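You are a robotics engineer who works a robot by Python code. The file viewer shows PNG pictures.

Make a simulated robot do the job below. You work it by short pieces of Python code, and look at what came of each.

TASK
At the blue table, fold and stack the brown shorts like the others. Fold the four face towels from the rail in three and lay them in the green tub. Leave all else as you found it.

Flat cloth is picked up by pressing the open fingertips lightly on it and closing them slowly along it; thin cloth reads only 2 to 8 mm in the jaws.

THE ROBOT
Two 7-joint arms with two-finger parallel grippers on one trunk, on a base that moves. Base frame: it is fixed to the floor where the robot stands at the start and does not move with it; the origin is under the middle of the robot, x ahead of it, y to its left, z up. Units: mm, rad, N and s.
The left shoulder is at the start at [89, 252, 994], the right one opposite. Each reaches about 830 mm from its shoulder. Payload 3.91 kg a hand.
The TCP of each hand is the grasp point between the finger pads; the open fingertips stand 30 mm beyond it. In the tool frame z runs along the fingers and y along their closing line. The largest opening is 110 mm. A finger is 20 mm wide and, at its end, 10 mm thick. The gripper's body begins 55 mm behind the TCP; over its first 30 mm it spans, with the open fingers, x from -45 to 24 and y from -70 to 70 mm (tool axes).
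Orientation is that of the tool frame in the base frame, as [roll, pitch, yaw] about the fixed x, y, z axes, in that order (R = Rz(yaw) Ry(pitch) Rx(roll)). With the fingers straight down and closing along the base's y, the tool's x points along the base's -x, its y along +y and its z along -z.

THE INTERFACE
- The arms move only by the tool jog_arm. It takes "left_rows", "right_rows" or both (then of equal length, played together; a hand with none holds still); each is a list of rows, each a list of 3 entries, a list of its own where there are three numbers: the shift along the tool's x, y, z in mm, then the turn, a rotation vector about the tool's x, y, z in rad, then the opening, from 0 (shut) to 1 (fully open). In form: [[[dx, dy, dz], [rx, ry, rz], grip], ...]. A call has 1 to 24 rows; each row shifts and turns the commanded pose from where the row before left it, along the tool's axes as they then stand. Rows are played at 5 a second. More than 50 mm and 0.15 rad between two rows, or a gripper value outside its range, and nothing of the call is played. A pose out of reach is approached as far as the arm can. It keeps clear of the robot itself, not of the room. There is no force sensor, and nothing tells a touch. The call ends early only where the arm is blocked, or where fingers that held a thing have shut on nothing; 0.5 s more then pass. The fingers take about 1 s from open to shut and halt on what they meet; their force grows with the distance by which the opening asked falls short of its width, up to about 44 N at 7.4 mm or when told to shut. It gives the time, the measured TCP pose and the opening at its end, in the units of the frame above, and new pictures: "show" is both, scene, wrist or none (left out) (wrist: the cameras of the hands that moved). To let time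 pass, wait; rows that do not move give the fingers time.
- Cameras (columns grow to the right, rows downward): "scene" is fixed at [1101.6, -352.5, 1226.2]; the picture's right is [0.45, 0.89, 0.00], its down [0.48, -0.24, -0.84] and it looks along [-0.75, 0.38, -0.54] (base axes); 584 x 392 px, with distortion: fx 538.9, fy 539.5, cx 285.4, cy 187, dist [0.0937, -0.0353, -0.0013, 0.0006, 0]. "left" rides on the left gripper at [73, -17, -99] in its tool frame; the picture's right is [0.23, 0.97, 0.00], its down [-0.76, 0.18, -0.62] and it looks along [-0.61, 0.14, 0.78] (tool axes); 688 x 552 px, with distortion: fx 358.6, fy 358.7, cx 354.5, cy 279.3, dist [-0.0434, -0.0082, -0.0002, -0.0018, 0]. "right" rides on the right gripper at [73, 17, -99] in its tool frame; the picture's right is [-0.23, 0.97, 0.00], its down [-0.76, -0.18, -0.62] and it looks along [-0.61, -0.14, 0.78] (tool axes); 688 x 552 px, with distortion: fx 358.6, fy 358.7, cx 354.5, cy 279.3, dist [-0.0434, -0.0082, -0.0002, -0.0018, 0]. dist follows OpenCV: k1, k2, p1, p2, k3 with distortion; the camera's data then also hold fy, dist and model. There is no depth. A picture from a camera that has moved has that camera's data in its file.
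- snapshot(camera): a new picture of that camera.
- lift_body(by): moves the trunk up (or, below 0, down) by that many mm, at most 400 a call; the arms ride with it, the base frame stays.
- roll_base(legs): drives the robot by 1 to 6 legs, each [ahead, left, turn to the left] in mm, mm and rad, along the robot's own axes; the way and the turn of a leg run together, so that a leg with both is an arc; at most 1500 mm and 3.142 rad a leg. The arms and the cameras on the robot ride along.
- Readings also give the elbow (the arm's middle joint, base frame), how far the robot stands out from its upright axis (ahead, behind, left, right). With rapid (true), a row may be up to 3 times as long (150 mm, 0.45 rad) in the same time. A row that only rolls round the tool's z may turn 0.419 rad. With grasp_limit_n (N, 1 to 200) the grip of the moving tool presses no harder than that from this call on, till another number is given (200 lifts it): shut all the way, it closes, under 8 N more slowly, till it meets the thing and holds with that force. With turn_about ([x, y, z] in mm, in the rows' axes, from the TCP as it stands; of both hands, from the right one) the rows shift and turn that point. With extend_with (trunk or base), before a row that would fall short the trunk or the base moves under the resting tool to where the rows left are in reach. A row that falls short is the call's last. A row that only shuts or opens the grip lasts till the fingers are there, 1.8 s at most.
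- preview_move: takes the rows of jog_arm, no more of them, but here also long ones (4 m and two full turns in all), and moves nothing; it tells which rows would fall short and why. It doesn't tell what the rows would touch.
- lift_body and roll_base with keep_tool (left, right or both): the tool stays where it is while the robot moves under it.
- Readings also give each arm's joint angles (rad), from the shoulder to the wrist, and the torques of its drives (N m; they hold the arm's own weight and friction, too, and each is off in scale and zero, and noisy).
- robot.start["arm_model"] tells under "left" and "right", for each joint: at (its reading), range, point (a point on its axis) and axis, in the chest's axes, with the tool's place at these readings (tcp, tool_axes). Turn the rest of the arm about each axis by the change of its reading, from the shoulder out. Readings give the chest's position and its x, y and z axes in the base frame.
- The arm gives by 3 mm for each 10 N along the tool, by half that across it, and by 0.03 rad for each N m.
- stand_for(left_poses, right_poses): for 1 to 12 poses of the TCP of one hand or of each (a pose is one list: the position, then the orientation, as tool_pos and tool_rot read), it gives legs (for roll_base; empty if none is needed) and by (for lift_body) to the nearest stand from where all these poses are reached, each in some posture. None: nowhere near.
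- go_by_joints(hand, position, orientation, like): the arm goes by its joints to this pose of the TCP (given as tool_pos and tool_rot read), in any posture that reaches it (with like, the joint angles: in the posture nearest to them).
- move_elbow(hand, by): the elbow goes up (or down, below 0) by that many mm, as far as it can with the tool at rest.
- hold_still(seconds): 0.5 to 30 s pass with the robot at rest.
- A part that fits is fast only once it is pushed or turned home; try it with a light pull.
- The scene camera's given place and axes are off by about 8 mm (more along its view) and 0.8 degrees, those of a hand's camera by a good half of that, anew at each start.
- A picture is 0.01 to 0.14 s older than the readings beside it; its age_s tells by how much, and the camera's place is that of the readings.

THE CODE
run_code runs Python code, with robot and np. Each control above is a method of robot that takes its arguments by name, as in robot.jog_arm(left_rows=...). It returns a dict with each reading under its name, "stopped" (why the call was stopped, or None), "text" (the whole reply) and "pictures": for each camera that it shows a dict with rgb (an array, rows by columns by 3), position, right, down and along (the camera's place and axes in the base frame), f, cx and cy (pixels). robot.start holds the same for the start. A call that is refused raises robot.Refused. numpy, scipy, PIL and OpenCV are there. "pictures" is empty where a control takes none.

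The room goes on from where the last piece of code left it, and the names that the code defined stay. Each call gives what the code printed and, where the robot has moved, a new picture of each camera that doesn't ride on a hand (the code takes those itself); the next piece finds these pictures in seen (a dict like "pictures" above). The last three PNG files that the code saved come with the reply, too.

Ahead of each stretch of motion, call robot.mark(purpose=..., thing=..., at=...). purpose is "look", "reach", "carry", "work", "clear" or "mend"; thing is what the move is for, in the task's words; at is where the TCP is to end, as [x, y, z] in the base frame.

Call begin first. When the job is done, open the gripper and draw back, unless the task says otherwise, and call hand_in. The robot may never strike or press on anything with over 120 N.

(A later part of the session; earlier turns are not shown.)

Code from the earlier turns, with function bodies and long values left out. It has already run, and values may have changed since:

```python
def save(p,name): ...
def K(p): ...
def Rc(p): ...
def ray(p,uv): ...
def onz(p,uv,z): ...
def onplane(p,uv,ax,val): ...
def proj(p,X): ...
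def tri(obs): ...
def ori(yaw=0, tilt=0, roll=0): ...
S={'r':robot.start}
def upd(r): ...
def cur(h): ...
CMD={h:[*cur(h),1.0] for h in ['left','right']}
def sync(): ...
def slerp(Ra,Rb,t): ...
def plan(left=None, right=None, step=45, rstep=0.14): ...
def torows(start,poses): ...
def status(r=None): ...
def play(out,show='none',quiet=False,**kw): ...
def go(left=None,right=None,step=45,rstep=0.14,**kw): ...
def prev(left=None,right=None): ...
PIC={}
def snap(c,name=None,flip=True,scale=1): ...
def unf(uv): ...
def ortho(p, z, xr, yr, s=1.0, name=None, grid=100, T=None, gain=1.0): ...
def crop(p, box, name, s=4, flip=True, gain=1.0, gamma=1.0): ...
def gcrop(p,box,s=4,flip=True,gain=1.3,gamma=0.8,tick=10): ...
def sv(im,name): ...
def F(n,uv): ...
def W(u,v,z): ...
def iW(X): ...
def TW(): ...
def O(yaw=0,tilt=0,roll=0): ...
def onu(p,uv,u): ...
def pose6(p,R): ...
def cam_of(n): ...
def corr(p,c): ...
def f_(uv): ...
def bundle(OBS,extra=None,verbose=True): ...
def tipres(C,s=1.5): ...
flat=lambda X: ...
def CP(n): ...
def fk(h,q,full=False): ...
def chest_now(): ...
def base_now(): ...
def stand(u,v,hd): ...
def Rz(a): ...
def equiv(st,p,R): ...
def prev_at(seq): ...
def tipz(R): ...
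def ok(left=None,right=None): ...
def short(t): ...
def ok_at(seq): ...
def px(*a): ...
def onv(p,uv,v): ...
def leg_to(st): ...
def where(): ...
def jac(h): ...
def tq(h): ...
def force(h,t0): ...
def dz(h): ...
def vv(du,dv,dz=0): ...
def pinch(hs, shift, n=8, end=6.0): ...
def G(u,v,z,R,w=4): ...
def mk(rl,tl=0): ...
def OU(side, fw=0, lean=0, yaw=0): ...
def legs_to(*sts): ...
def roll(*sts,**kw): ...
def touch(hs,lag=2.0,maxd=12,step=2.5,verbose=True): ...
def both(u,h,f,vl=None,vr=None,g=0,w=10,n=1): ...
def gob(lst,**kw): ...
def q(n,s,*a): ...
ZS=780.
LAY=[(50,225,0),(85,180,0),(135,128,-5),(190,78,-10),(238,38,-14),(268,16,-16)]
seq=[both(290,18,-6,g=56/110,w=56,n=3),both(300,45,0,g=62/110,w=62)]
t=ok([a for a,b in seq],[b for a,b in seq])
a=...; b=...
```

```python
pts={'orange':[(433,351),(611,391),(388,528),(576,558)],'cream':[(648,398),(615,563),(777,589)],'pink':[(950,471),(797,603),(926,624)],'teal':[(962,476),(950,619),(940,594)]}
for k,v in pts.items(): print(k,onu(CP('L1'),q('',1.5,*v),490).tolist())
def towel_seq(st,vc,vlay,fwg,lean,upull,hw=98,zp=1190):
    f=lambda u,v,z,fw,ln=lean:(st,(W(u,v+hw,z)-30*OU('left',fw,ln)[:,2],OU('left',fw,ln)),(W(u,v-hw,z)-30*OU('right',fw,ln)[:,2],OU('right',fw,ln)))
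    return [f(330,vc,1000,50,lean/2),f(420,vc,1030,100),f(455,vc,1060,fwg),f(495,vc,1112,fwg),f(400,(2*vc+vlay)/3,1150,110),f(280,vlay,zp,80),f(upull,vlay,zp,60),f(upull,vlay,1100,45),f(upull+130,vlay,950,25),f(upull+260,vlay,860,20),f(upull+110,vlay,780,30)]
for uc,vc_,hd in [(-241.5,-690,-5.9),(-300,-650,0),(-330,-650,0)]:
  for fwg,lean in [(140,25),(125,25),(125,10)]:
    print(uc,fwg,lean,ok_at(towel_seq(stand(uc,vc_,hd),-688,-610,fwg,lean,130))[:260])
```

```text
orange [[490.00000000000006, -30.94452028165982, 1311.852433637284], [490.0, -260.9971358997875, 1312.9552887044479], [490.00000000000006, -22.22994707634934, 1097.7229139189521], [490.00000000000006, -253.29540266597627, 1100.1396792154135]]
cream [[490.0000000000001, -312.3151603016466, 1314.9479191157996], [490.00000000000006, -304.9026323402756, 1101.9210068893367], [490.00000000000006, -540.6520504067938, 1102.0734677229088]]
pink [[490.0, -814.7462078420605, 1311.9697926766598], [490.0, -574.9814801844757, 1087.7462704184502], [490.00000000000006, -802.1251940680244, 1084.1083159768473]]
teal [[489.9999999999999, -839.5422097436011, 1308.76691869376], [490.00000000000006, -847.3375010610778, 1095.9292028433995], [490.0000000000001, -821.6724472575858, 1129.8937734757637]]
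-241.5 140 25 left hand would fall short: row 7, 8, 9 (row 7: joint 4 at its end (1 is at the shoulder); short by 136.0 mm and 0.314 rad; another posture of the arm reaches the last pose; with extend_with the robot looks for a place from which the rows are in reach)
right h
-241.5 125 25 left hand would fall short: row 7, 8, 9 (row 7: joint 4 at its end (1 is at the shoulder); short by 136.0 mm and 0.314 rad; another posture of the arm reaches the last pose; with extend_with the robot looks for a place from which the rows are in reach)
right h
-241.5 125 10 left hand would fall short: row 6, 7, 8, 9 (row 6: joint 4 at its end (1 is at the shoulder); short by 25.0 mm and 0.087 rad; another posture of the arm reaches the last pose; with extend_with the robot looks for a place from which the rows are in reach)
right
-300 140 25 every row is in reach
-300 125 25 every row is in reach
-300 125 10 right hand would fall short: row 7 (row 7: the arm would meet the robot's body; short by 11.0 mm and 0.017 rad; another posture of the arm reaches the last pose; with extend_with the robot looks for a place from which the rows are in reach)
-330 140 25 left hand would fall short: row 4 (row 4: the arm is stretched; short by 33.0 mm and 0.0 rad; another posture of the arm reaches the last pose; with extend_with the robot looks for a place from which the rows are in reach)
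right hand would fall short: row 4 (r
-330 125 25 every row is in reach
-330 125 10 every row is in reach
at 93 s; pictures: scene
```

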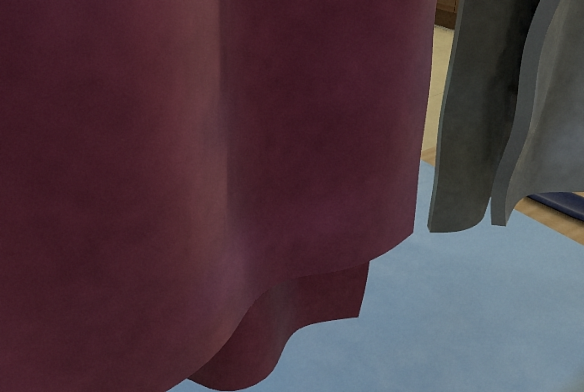

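```python
def TP_(side,u,v,z,fw,lean):  # pose with the middle of the fingertips at (u,v,z)
    R=OU(side,fw,lean); return W(u,v,z)-30*R[:,2],R
def two(u,vc,z,fw,lean,g,hw=98,n=1,du=0,dzr=0):
    return (*TP_('left',u,vc+hw,z,fw,lean),g,n),(*TP_('right',u+du,vc-hw,z+dzr,fw,lean),g,n)
robot.mark(purpose='reach',thing='pink face towel',at=TP_('left',495,-590,1112,140,25)[0].tolist())
roll(stand(-300,-650,0))
g1=56/110
seq=[two(300,-700,1000,55,12,0.7),two(385,-688,1020,105,25,g1),two(425,-688,1040,135,25,g1)]
t=ok([a for a,b in seq],[b for a,b in seq]);print(t)
if 'every' in t:
    gob(seq);where()
    snap('left','L24',scale=1.3);snap('right','R24',scale=1.3)
```

```text
stand [-303.9 -648.8] heading 0.1
left tcp [ 142.3 -681.9 1001.3] tip [ 144.9 -681.7  971.4] elbow [  85.7 -377.6 1194.9]
right tcp [ 167.8 -923.7 1002.3] tip [ 170.2 -920.8  972.5] elbow [  -37.6 -1173.3  1114. ]
t 94.8 stopped None 90.2 90.2
every row is in reach
left [ 906.6 -282.6 1020.1] err [ 0.  -0.  -0.7] rot err 0.004 w 56.3 q [1.83, 0.35, -1.86, 1.14, -1.42, -1.15, 0.92] elb [542.0, -64.2, 1028.1]
right [ 936.4 -502.2 1019.9] err [ 0.6 -0.2 -0.9] rot err 0.006 w 56.3 q [1.46, 0.48, -1.14, 1.19, -2.08, -0.8, 1.13] elb [586.1, -785.9, 945.2]
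t 99.0 base [212.4, -447.2, 0.134] chest [262.0, -444.3, 1122.2] trunk [-377.0, 137.0] stopped None
stand [-304.1 -648.7] heading 0.1
left tcp [ 405.8 -577.3 1020.1] tip [ 425.  -590.1 1039.3] elbow [  73.3 -312.6 1028.1]
right tcp [ 406.3 -799.  1019.9] tip [ 425.5 -786.3 1039.2] elbow [   21.6 -1033.8   945.2]
at 99 s; pictures: scene, L24.png, R24.png
```

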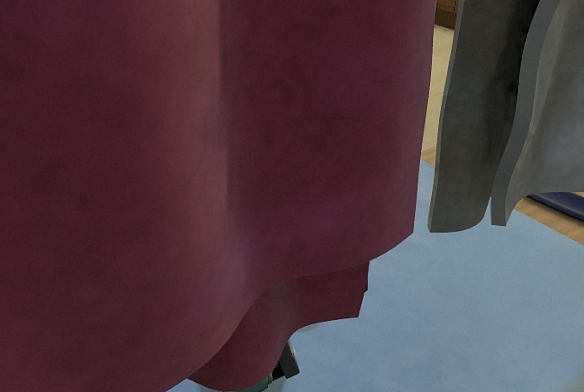

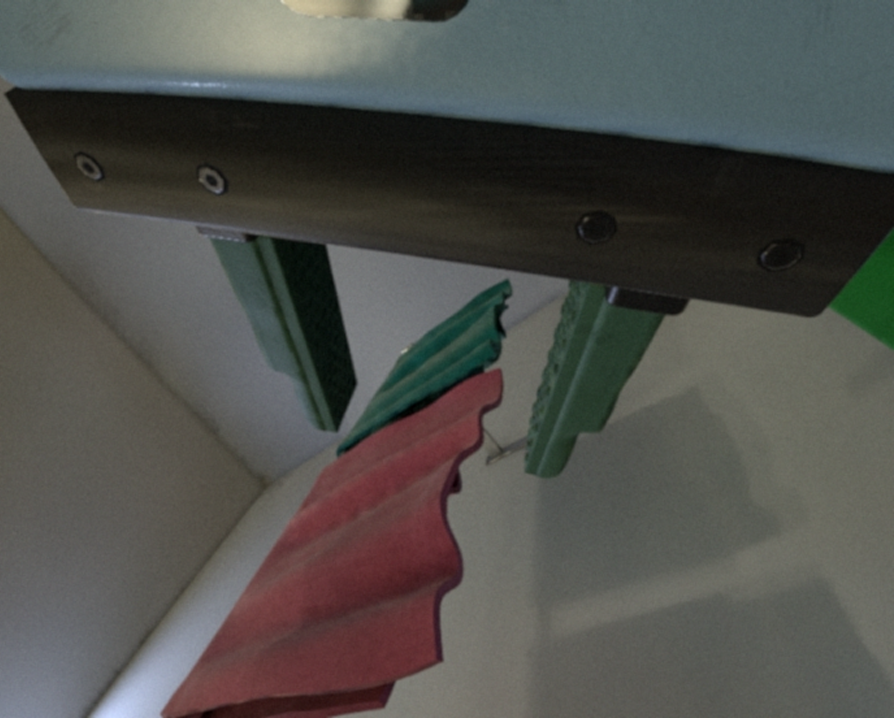

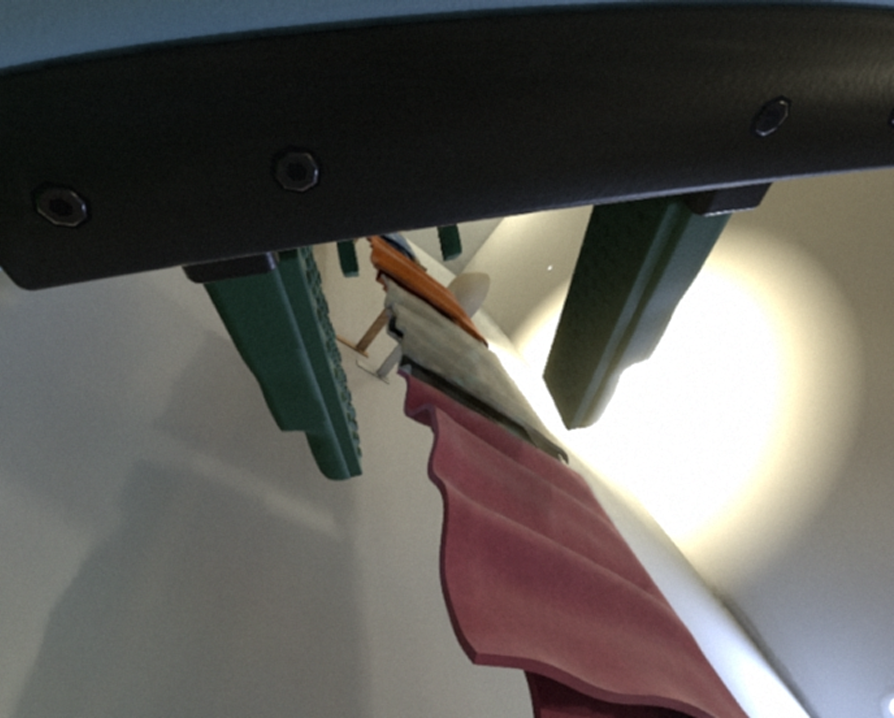

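```python
def T2(nl,a,nr,b,s=1.3):
    X,e=tri([(CP(nl),q('',s,a)[0]),(CP(nr),q('',s,b)[0])]); return iW(X),e
print('left corner',T2('L24',(441,661),'R24',(403,376)))
print('right corner',T2('L24',(499,370),'R24',(475,661)))
print('with scene',[iW(tri([(CP('L24'),q('',1.3,a)[0]),(CP('S0'),b)])[0]) for a,b in [((441,661),(360,315)),((388,706),(414,232))]])
print('hem L',iW(onz(CP('L24'),q('',1.3,(441,661),(438,630),(439,598),(459,578),(458,550),(445,520),(448,480),(462,455),(481,440),(482,415),(499,400),(499,370)),1087)))
print('hem R',iW(onz(CP('R24'),q('',1.3,(475,661),(455,630),(443,590),(442,540),(443,500),(429,468),(436,430),(425,408),(407,410),(403,376)),1087)))
print('rail top',onu(CP('L24'),q('',1.3,(165,714),(338,457)),500),onu(CP('R24'),q('',1.3,(583,478),(745,715)),500))
```

```text
left corner (array([ 501.1, -579.7, 1105.9]), [array([14.8,  5.1]), array([ 7.6, -1.4])])
right corner (array([ 495.3, -804.4, 1091.7]), [array([5.6, 1.5]), array([13.1, -3.4])])
with scene [array([ 475. , -556.8, 1069. ]), array([ 502.8, -566. , 1125.8])]
hem L [[ 493.1 -568.  1087. ]
 [ 488.7 -576.8 1087. ]
 [ 485.9 -588.2 1087. ]
 [ 494.6 -603.9 1087. ]
 [ 491.  -615.7 1087. ]
 [ 479.8 -623.2 1087. ]
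 [ 475.8 -645.8 1087. ]
 [ 480.9 -671.5 1087. ]
 [ 492.9 -699.8 1087. ]
 [ 489.8 -723.3 1087. ]
 [ 503.5 -761.9 1087. ]
 [ 498.8 -801.5 1087. ]]
hem R [[ 483.7 -810.6 1087. ]
 [ 488.4 -797.  1087. ]
 [ 489.1 -780.7 1087. ]
 [ 483.  -761.9 1087. ]
 [ 476.4 -745.4 1087. ]
 [ 478.6 -721.9 1087. ]
 [ 467.3 -704.6 1087. ]
 [ 469.2 -681.6 1087. ]
 [ 481.6 -667.1 1087. ]
 [ 477.  -633.  1087. ]]
rail top [[ 500.  -586.1 1316.9]
 [ 500.  -828.8 1290.8]] [[ 500.  -548.1 1365.2]
 [ 500.  -787.6 1349.3]]
at 99 s; pictures: none, as the robot has not moved
```

```python
seq=[two(470,-689,1070,140,25,g1,hw=90),two(503,-689,1108,140,25,g1,hw=90)]
t=ok([a for a,b in seq],[b for a,b in seq]);print(t)
if 'every' in t:
    gob(seq,step=28);where()
    snap('left','L25',scale=1.3);snap('right','R25',scale=1.3)
    print(iW(cur('left')[0]))
```

```text
every row is in reach
left [ 986.8 -281.9 1085.9] err [-0.  -0.9 -1.3] rot err 0.005 w 56.3 q [1.87, -0.01, -1.89, 0.35, -1.56, -1.09, 1.4] elb [571.0, -180.1, 1037.1]
right [1014.3 -484.9 1086.4] err [ 0.3 -0.4 -0.8] rot err 0.002 w 56.3 q [1.74, 0.2, -1.26, 0.55, -2.22, -0.96, 1.48] elb [632.1, -687.1, 1012.9]
t 100.2 base [212.3, -447.3, 0.134] chest [261.9, -444.6, 1122.1] trunk [-377.0, 137.0] stopped None
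stand [-304.2 -648.8] heading 0.1
left tcp [ 485.4 -587.3 1085.9] tip [ 502.9 -600.  1106.6] elbow [  86.7 -431.4 1037.1]
right tcp [ 485.8 -792.1 1086.4] tip [ 503.3 -779.4 1107.2] elbow [  80.2 -942.  1012.9]
[ 485.4 -587.3 1085.9]
at 100 s; pictures: scene, L25.png, R25.png
```

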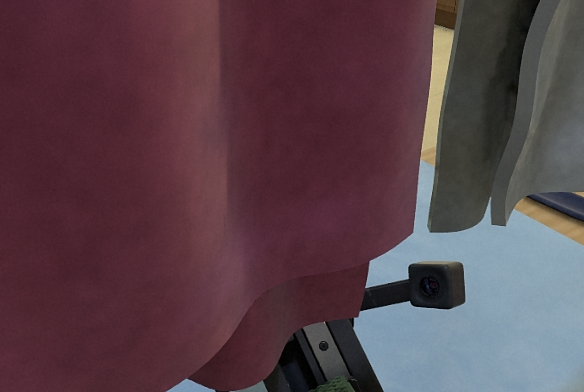

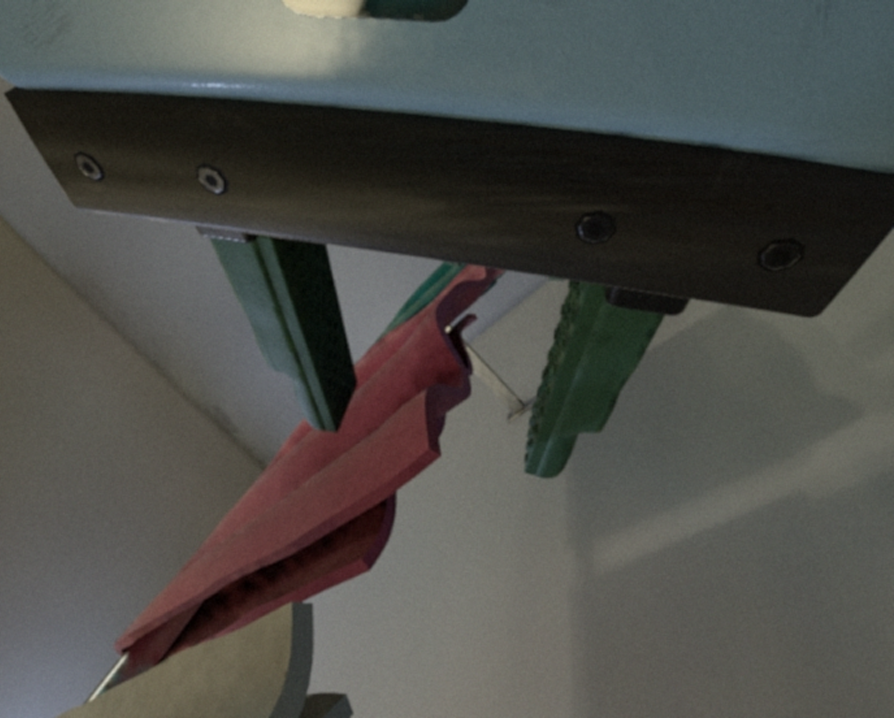

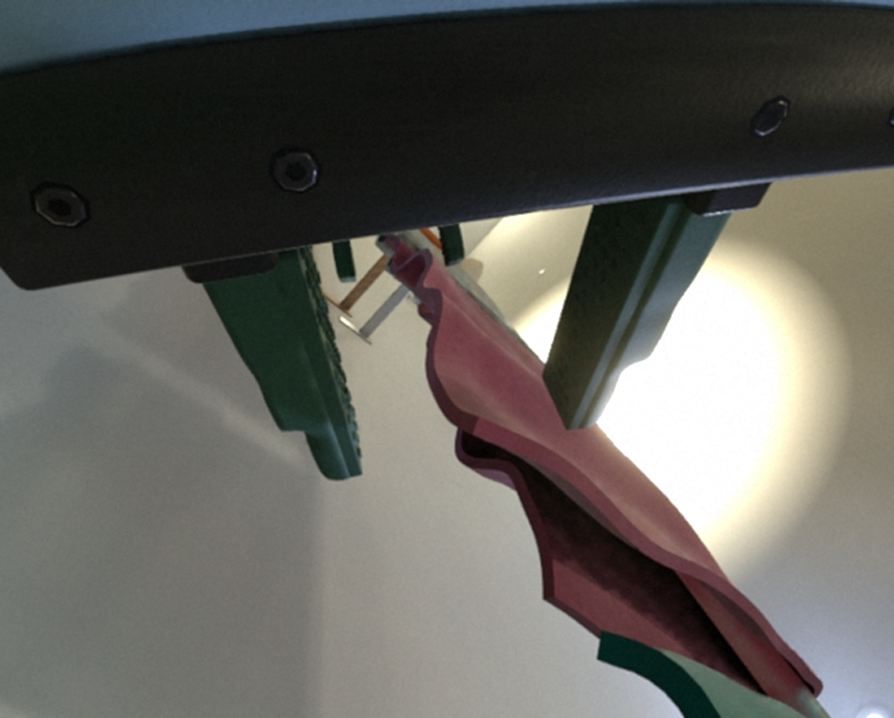

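```python
def intool(h,Xw):
    p,R=cur(h); return R.T@(W(*Xw)-p)
Xl,e=T2('L24',(440,661),'L25',(437,455));print('left corner',Xl,e,intool('left',Xl))
Xr,e=T2('R24',(475,661),'R25',(472,428));print('right corner',Xr,e,intool('right',Xr))
print('left back',T2('L24',(388,706),'L25',(370,570)))
print('scene',iW(tri([(CP('L25'),q('',1.3,(437,455))[0]),(CP('S0'),(360,315))])[0]))
snap('scene','S25'); p=CP('S25'); pl,Rl=cur('left')
print('left cam in scene picture: predicted',proj(p,CP('L25')['position']),'seen (428,287)')
```

```text
left corner [ 501.2 -574.9 1096.7] [array([ 1.7, -0.3]), array([-2.5,  0.5])] [19.  -5.1 11.5]
right corner [ 495.3 -801.2 1098.1] [array([4.6, 0.7]), array([-6.9, -1.2])] [14.6 -0.3  9.8]
left back (array([ 521.3, -576.5, 1143.9]), [array([ 3.3, -1.7]), array([-4.7,  2.3])])
scene [ 505.8 -590.2 1109.3]
left cam in scene picture: predicted [[453.3 284.4]] seen (428,287)
at 100 s; pictures: S25.png
```

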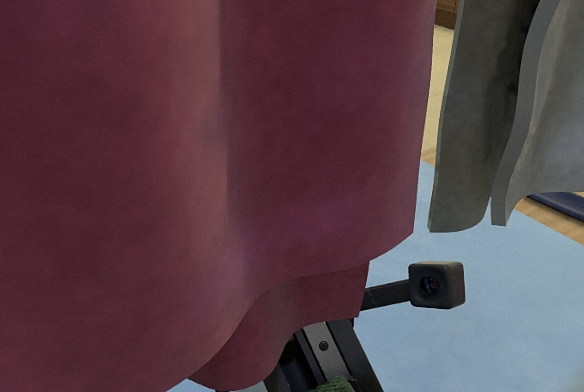

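```python
def close(n=5,shift=None,end=8.):
    out={}
    for h in ['left','right']:
        p,R,g=CMD[h]; w0=g*110; s=np.zeros(3) if shift is None else shift
        out[h]=[(p+s*k/n,R,(w0+(end-w0)*k/n)/110) for k in range(1,n+1)]+[(p+s,R,0.)]*2
    return play(out)
close(5,vv(-2,0,4))
snap('left','L26',scale=1.3);snap('right','R26',scale=1.3)
```

```text
left [ 984.9 -280.8 1090. ] err [ 0.1  0.4 -1.2] rot err 0.005 w 2.6 q [1.89, 0.03, -1.88, 0.44, -1.55, -1.08, 1.35] elb [571.2, -166.0, 1042.9]
right [1013.2 -485.2 1089.9] err [ 1.2 -0.4 -1.3] rot err 0.003 w 2.6 q [1.74, 0.21, -1.25, 0.57, -2.21, -0.95, 1.47] elb [632.0, -691.0, 1013.0]
t 102.8 base [212.3, -447.2, 0.134] chest [262.0, -444.3, 1122.2] trunk [-377.0, 137.0] stopped None
at 103 s; pictures: scene, L26.png, R26.png
```

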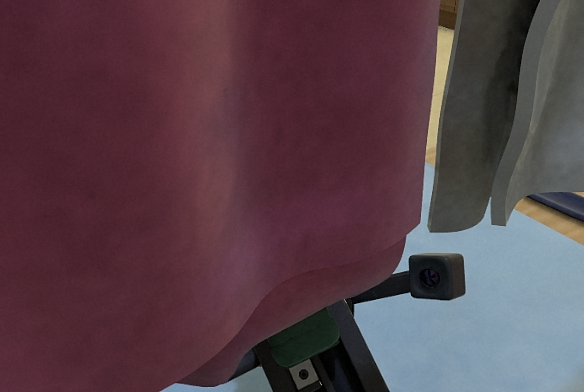

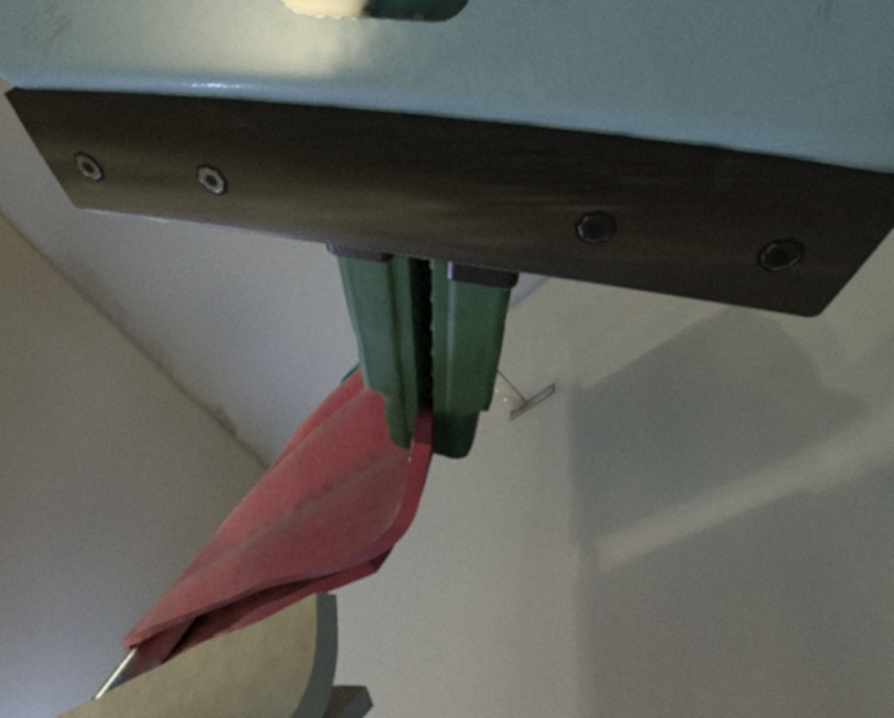

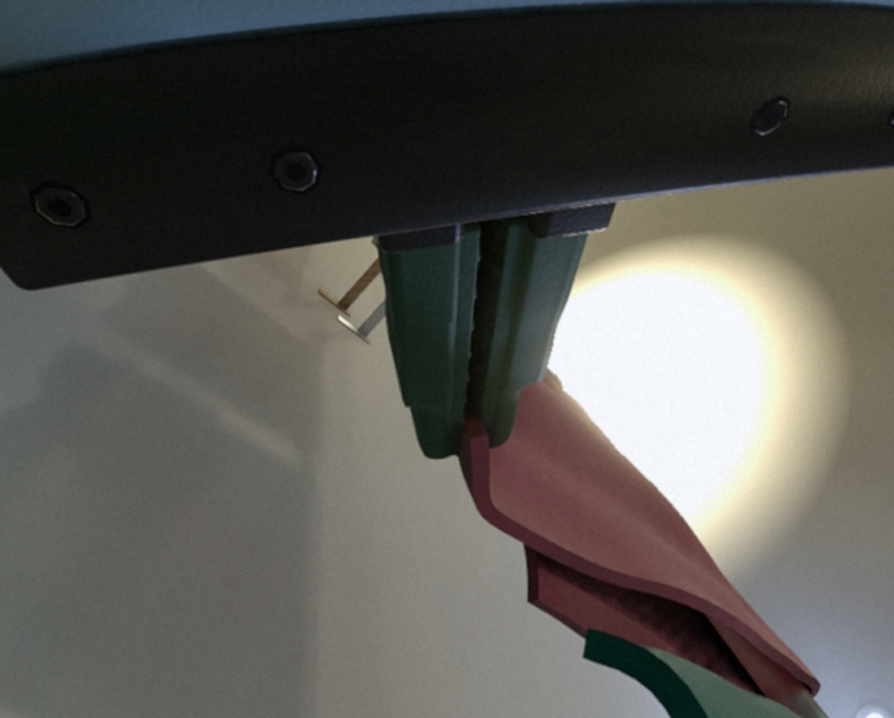

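```python
robot.mark(purpose='carry',thing='pink face towel',at=TP_('left',250,-520,780,30,25)[0].tolist())
seq=[two(410,-689,1135,122,25,0,hw=95),two(290,-680,1185,95,25,0,hw=96),two(140,-655,1205,62,25,0,hw=96)]
t=ok([a for a,b in seq],[b for a,b in seq]);print(t)
if 'every' in t:
    gob(seq[:2],step=35,rstep=0.12);where()
    e=iW(S['r']['right_elbow'])
    snap('left','L27',scale=1.0);snap('right','R27',scale=1.0)
    if e[2]>1030 or e[0]>-20:
        gob(seq[2:],step=30,rstep=0.12);where()
        snap('left','L28',scale=1.3);snap('right','R28',scale=1.3)
```

```text
every row is in reach
left [ 765.  -296.  1181.6] err [ 0.8 -0.5 -1. ] rot err 0.003 w 2.6 q [2.41, 0.75, -1.76, 2.2, 0.06, -0.99, 0.14] elb [467.1, 44.9, 1193.1]
right [ 794.4 -511.7 1181.3] err [ 1.5 -0.7 -1.3] rot err 0.003 w 2.6 q [1.92, 0.91, -1.21, 2.24, 0.18, -0.89, -0.29] elb [569.0, -905.0, 1089.2]
t 105.9 base [212.4, -447.2, 0.134] chest [262.8, -444.3, 1122.2] trunk [-377.0, 137.0] stopped None
stand [-304.1 -648.7] heading 0.1
left tcp [ 263.7 -571.9 1181.6] tip [ 290.8 -584.5 1183.9] elbow [  13.5 -194.6 1193.1]
right tcp [ 264.3 -789.6 1181.3] tip [ 291.4 -777.  1183.6] elbow [  -11.1 -1149.6  1089.2]
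left [ 615.8 -291.1 1217. ] err [ 0.6 -0.9 -0.8] rot err 0.003 w 2.6 q [2.66, 0.88, -1.4, 2.42, 1.23, -1.23, -0.07] elb [406.0, 68.1, 1245.9]
right [ 645.  -506.1 1216.9] err [ 1.  -0.5 -0.9] rot err 0.006 w 2.6 q [2.33, 0.82, -1.04, 2.43, 1.2, -1.45, -0.18] elb [575.0, -885.0, 1189.0]
t 108.7 base [212.4, -447.2, 0.134] chest [262.6, -444.4, 1121.8] trunk [-377.0, 137.0] stopped None
stand [-304.1 -648.7] heading 0.1
left tcp [ 116.4 -547.3 1217. ] tip [ 140.5 -559.9 1204.2] elbow [ -44.  -163.5 1245.9]
right tcp [ 116.9 -764.3 1216.9] tip [ 140.9 -751.7 1204. ] elbow [   -2.6 -1130.6  1189. ]
at 110 s; pictures: scene, R27.png, L28.png, R28.png
```

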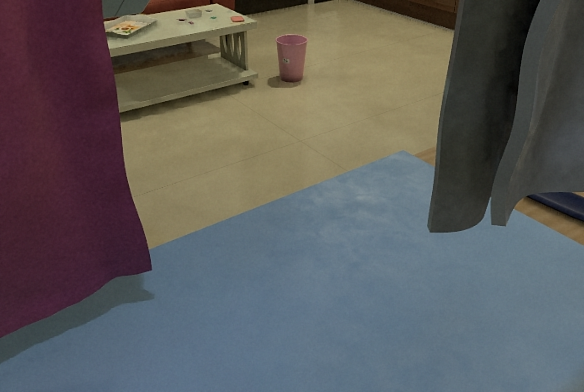

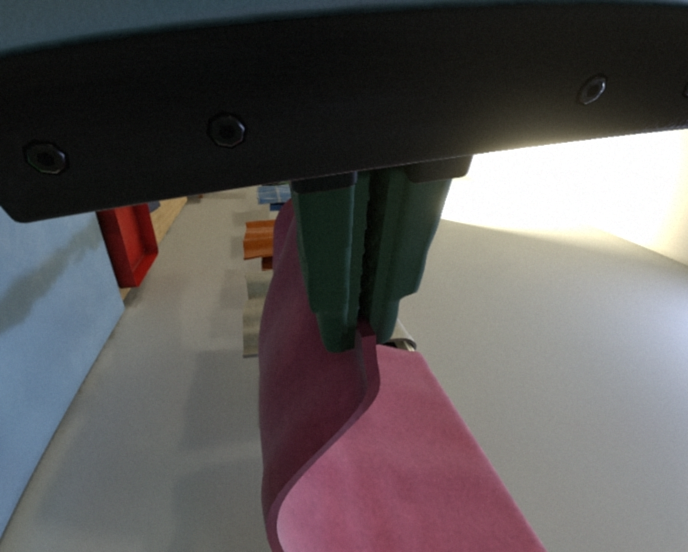

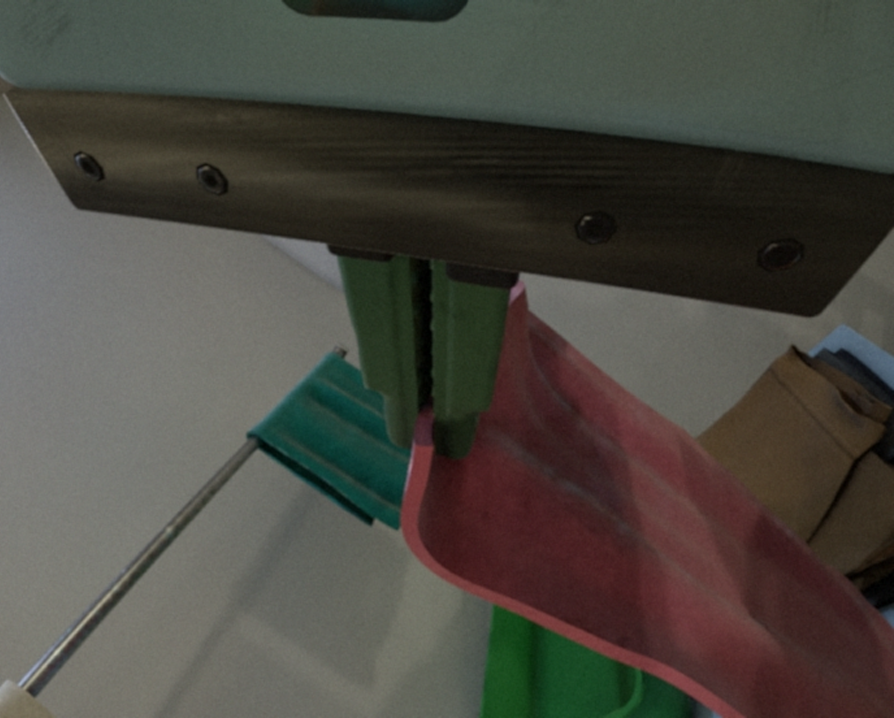

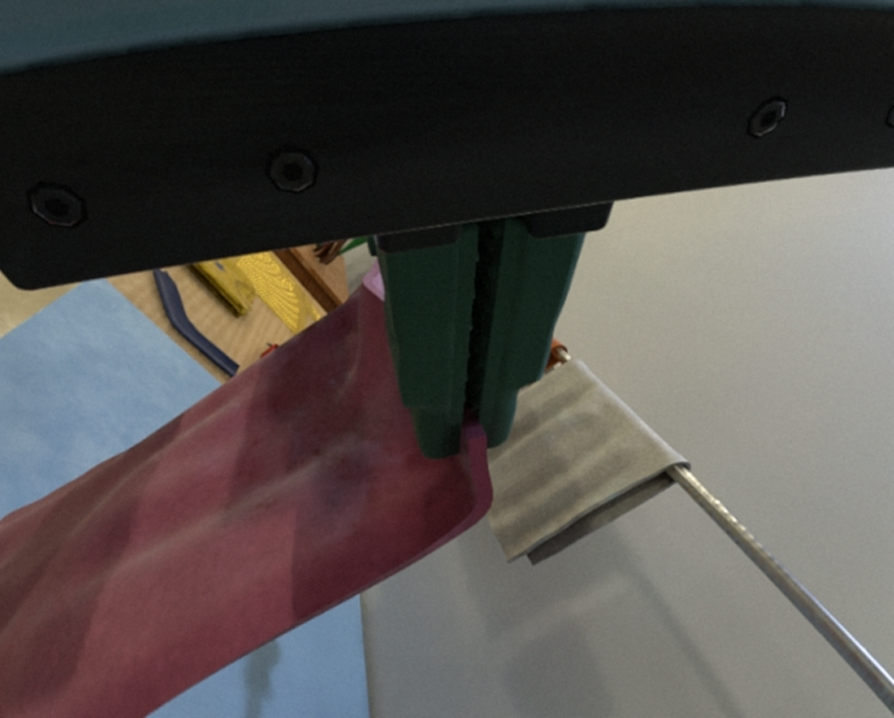

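```python
snap('scene','S28');p=CP('S28')
print('table corner/edge',iW(onz(p,[(403,151),(150,248),(278,199),(436,166),(584,243)],755)))
print('shadow',iW(onz(p,[(153,298),(0,362)],755)))
for u in (140,155,170): print(u,onu(p,[(151,270),(0,337)],u))
print(onv(p,[(151,270)],-530))
sv(gcrop(PIC['S28'],(0,120,460,392),2.5,flip=False),'c1')
```

```text
table corner/edge [[ -11.5   -4.   755. ]
 [  -7.5 -494.9  755. ]
 [  -9.  -280.3  755. ]
 [  60.2    3.6  755. ]
 [ 321.3    7.   755. ]]
shadow [[  87.1 -529.7  755. ]
 [  84.3 -699.1  755. ]]
140 [[ 140.  -541.9  843.9]
 [ 140.  -689.1  836.6]]
155 [[ 155.  -546.4  856.8]
 [ 155.  -688.6  849.7]]
170 [[ 170.  -550.8  869.7]
 [ 170.  -688.   862.9]]
[[  99.3 -530.   808.9]]
at 113 s; pictures: S28.png, c1.png
```

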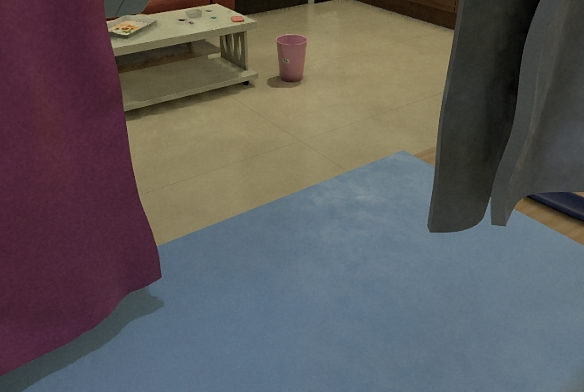

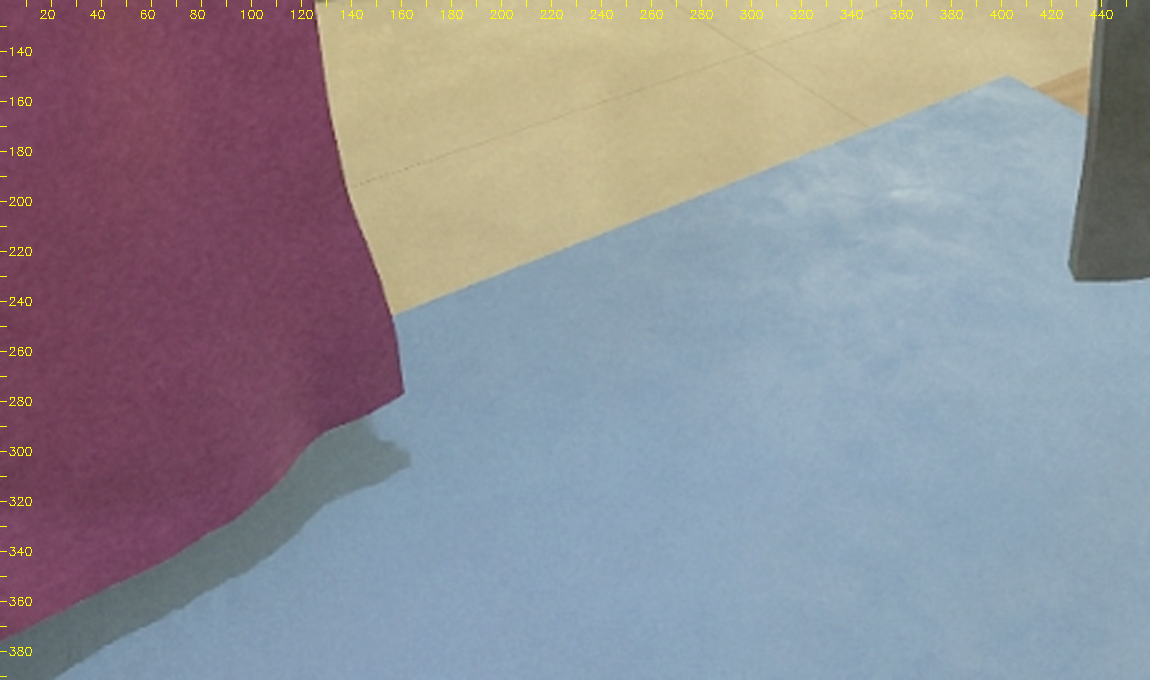

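```python
for vl in (-560,-600):
  for fw,ut in [(35,70),(20,70),(20,50),(10,50)]:
    seq=[two(ut+10,vl-30,1185,fw+10,25,0,hw=96),two(ut,vl,1160,fw,25,0,hw=96),two(ut+60,vl,1120,fw,25,0,hw=96),two(ut+180,vl,1000,10,25,0,hw=96),two(ut+310,vl,870,10,25,0,hw=96),two(ut+180,vl,785,35,25,0,hw=96)]
    print(vl,fw,ut,ok([a for a,b in seq],[b for a,b in seq])[:170])
```

```text
-560 35 70 right hand would fall short: row 1, 2 (row 1: the arm would meet the robot's body; short by 57.0 mm and 0.209 rad; another posture of the arm reaches the last pose; with 
-560 20 70 right hand would fall short: row 1, 2 (row 1: the arm would meet the robot's body; short by 58.0 mm and 0.401 rad; another posture of the arm reaches the last pose; with 
-560 20 50 right hand would fall short: row 1, 2, 3 (row 1: the arm would meet the robot's body; short by 72.0 mm and 0.419 rad; another posture of the arm reaches the last pose; wi
-560 10 50 right hand would fall short: row 1, 2, 3 (row 1: the arm would meet the robot's body; short by 71.0 mm and 0.559 rad; another posture of the arm reaches the last pose; wi
-600 35 70 right hand would fall short: row 1, 2 (row 1: the arm would meet the robot's body; short by 35.0 mm and 0.175 rad; another posture of the arm reaches the last pose; with 
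-600 20 70 right hand would fall short: row 1, 2 (row 1: the arm would meet the robot's body; short by 35.0 mm and 0.349 rad; another posture of the arm reaches the last pose; with 
-600 20 50 right hand would fall short: row 1, 2, 3 (row 1: the arm would meet the robot's body; short by 52.0 mm and 0.401 rad; another posture of the arm reaches the last pose; wi
-600 10 50 right hand would fall short: row 1, 2, 3 (row 1: the arm would meet the robot's body; short by 50.0 mm and 0.524 rad; another posture of the arm reaches the last pose; wi
at 114 s; pictures: scene
```

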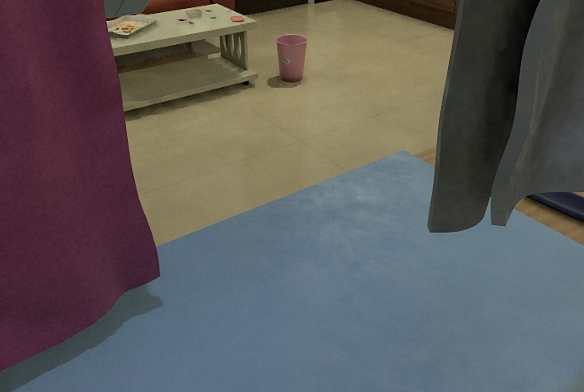

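```python
VT=-600
def two(u,vc,z,fw,lean,g,hw=98,n=1,du=0,dzr=None):
    if dzr is None: dzr=4
    return (*TP_('left',u,vc+hw,z,fw,lean),g,n),(*TP_('right',u+du,vc-hw,z+dzr,fw,lean),g,n)
def okb(seq): return ok([a for a,b in seq],[b for a,b in seq])
robot.mark(purpose='work',thing='pink face towel',at=TP_('left',290,VT+96,780,35,25)[0].tolist())
seq=[two(128,VT-15,1185,45,25,0,hw=96,n=3),two(125,VT,1165,38,25,0,hw=96,n=2),two(165,VT,1135,32,25,0,hw=96),two(270,VT,1030,22,25,0,hw=96),two(400,VT,890,22,25,0,hw=96)]
t=okb(seq);print(t)
if 'every' in t:
    gob(seq,step=28,rstep=0.12);where()
    snap('left','L29',scale=1.0);snap('right','R29',scale=1.0);snap('scene');PIC['S29']=robot.snapshot(camera='scene')['pictures']['scene']
    a=ortho(CP('L29'),760,(0,500),(-800,-400),1.1,None,grid=50,T=TW(),gain=1.6)
    b=ortho(CP('R29'),764,(0,500),(-800,-400),1.1,None,grid=50,T=TW(),gain=1.4)
    c=ortho(CP('S29'),762,(0,500),(-800,-400),1.1,None,grid=50,T=TW(),gain=1.4)
    sv(np.hstack([a,b,c]),'c1')
```

```text
every row is in reach
left [ 879.6 -199.4  914.5] err [ 0.2  0.  -0.7] rot err 0.003 w 2.6 q [1.98, 0.55, -1.54, 1.18, 1.67, -0.98, -1.08] elb [522.2, -5.9, 1087.8]
right [ 908.9 -415.   918.1] err [ 0.8 -0.1 -1.1] rot err 0.006 w 2.6 q [1.87, 0.32, -1.3, 1.11, 1.4, -1.09, -0.92] elb [640.9, -725.0, 1056.1]
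t 118.6 base [212.4, -447.2, 0.134] chest [261.9, -444.2, 1122.7] trunk [-377.0, 137.0] stopped None
stand [-304.1 -648.7] heading 0.1
left tcp [ 390.  -491.3  914.5] tip [ 400.2 -504.   889.3] elbow [  61.4 -252.2 1087.8]
right tcp [ 390.6 -708.9  918.1] tip [ 400.8 -696.1  893. ] elbow [  83.9 -980.7 1056.1]
at 119 s; pictures: scene, L29.png, R29.png, c1.png
```

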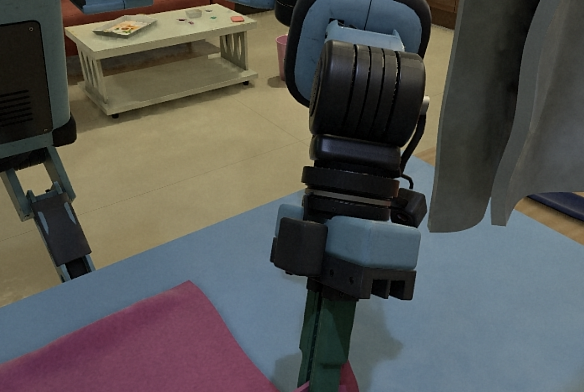

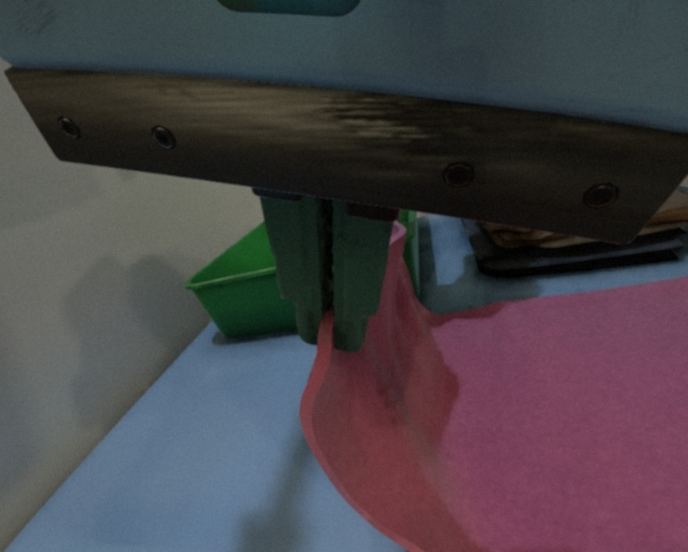

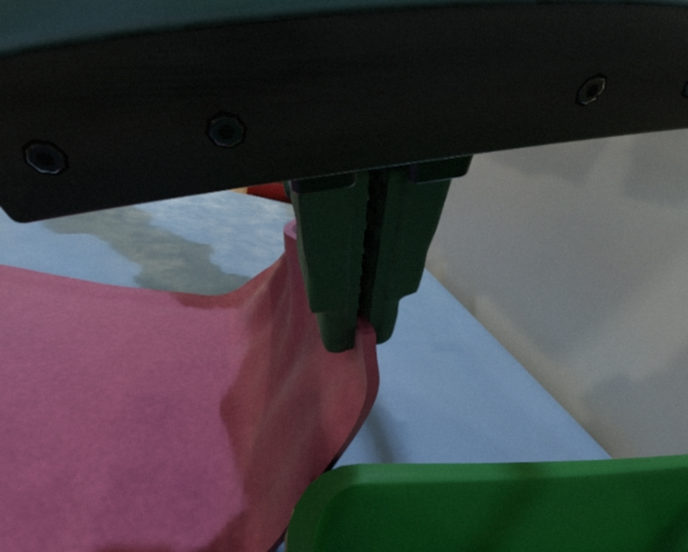

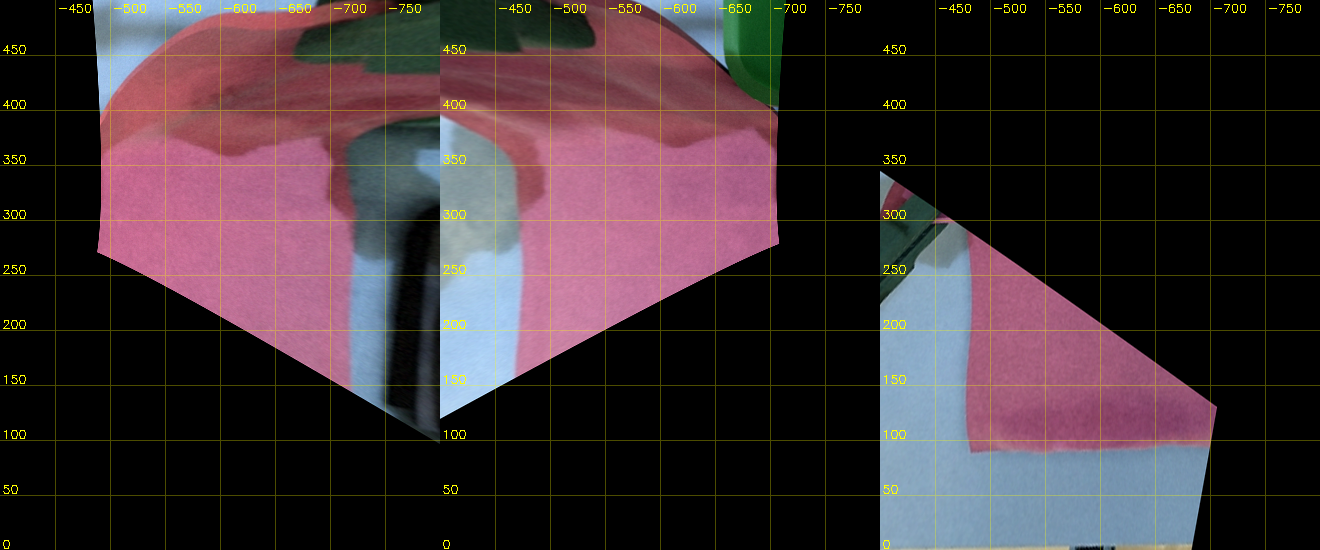

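```python
sv(gcrop(PIC['S29'],(0,250,300,392),4,flip=False,gain=1.5),'c1')
print(onv(CP('L29'),q('',1,(320,345),(302,410),(315,455),(360,520),(410,550)),-478))
print(onv(CP('R29'),q('',1,(366,345),(377,385),(360,430),(330,468),(272,550)),-722))
```

```text
[[ 396.8 -478.   898.7]
 [ 412.2 -478.   871.7]
 [ 414.6 -478.   848. ]
 [ 406.7 -478.   806.6]
 [ 389.1 -478.   784.9]]
[[ 395.8 -722.   901.7]
 [ 404.4 -722.   887.2]
 [ 405.2 -722.   867.3]
 [ 400.1 -722.   847.8]
 [ 389.7 -722.   795.6]]
at 119 s; pictures: c1.png
```

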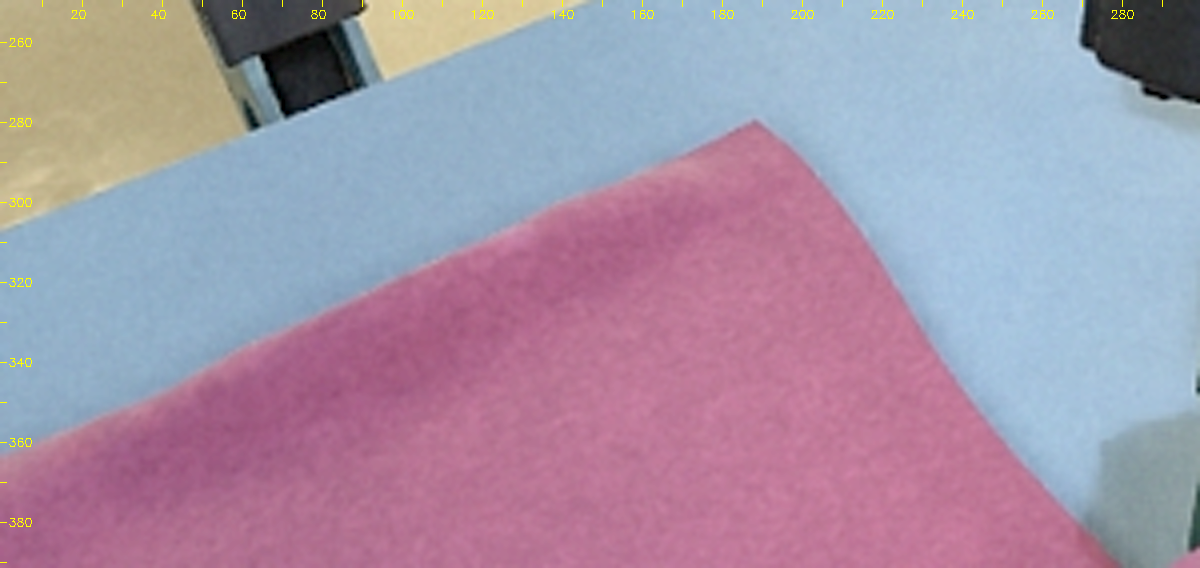

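```python
seq=[two(455,VT+5,880,36,25,0,hw=96)]
t=okb(seq);print(t)
if 'every' in t:
    gob(seq,step=15);where()
    snap('left','L30',scale=1.0);snap('right','R30',scale=1.0);snap('scene','S30')
    sv(gcrop(PIC['S30'],(0,230,340,392),3.5,flip=False,gain=1.5),'c2')
    a=ortho(CP('L30'),760,(0,500),(-800,-400),1.1,None,grid=50,T=TW(),gain=1.6)
    b=ortho(CP('R30'),764,(0,500),(-800,-400),1.1,None,grid=50,T=TW(),gain=1.4)
    c=ortho(CP('S30'),762,(0,500),(-800,-400),1.1,None,grid=50,T=TW(),gain=1.4)
    sv(np.hstack([a,b,c]),'c1')
```

```text
every row is in reach
left [ 927.9 -188.1  901.6] err [ 0.4 -0.1 -0.4] rot err 0.006 w 2.6 q [1.92, 0.5, -1.5, 1.07, 1.56, -0.76, -1.19] elb [528.1, -18.7, 1067.0]
right [ 957.  -403.7  905. ] err [ 0.8 -0.3 -1. ] rot err 0.005 w 2.6 q [1.83, 0.26, -1.31, 0.99, 1.25, -0.86, -1.01] elb [639.9, -703.9, 1043.0]
t 120.5 base [212.4, -447.2, 0.134] chest [262.0, -444.2, 1122.7] trunk [-377.0, 137.0] stopped None
stand [-304.1 -648.7] heading 0.1
left tcp [ 439.4 -486.5  901.6] tip [ 455.3 -499.2  879.5] elbow [  65.5 -265.7 1067. ]
right tcp [ 439.7 -704.   905. ] tip [ 455.6 -691.3  882.9] elbow [  85.7 -959.7 1043. ]
at 121 s; pictures: scene, S30.png, c2.png, c1.png
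```

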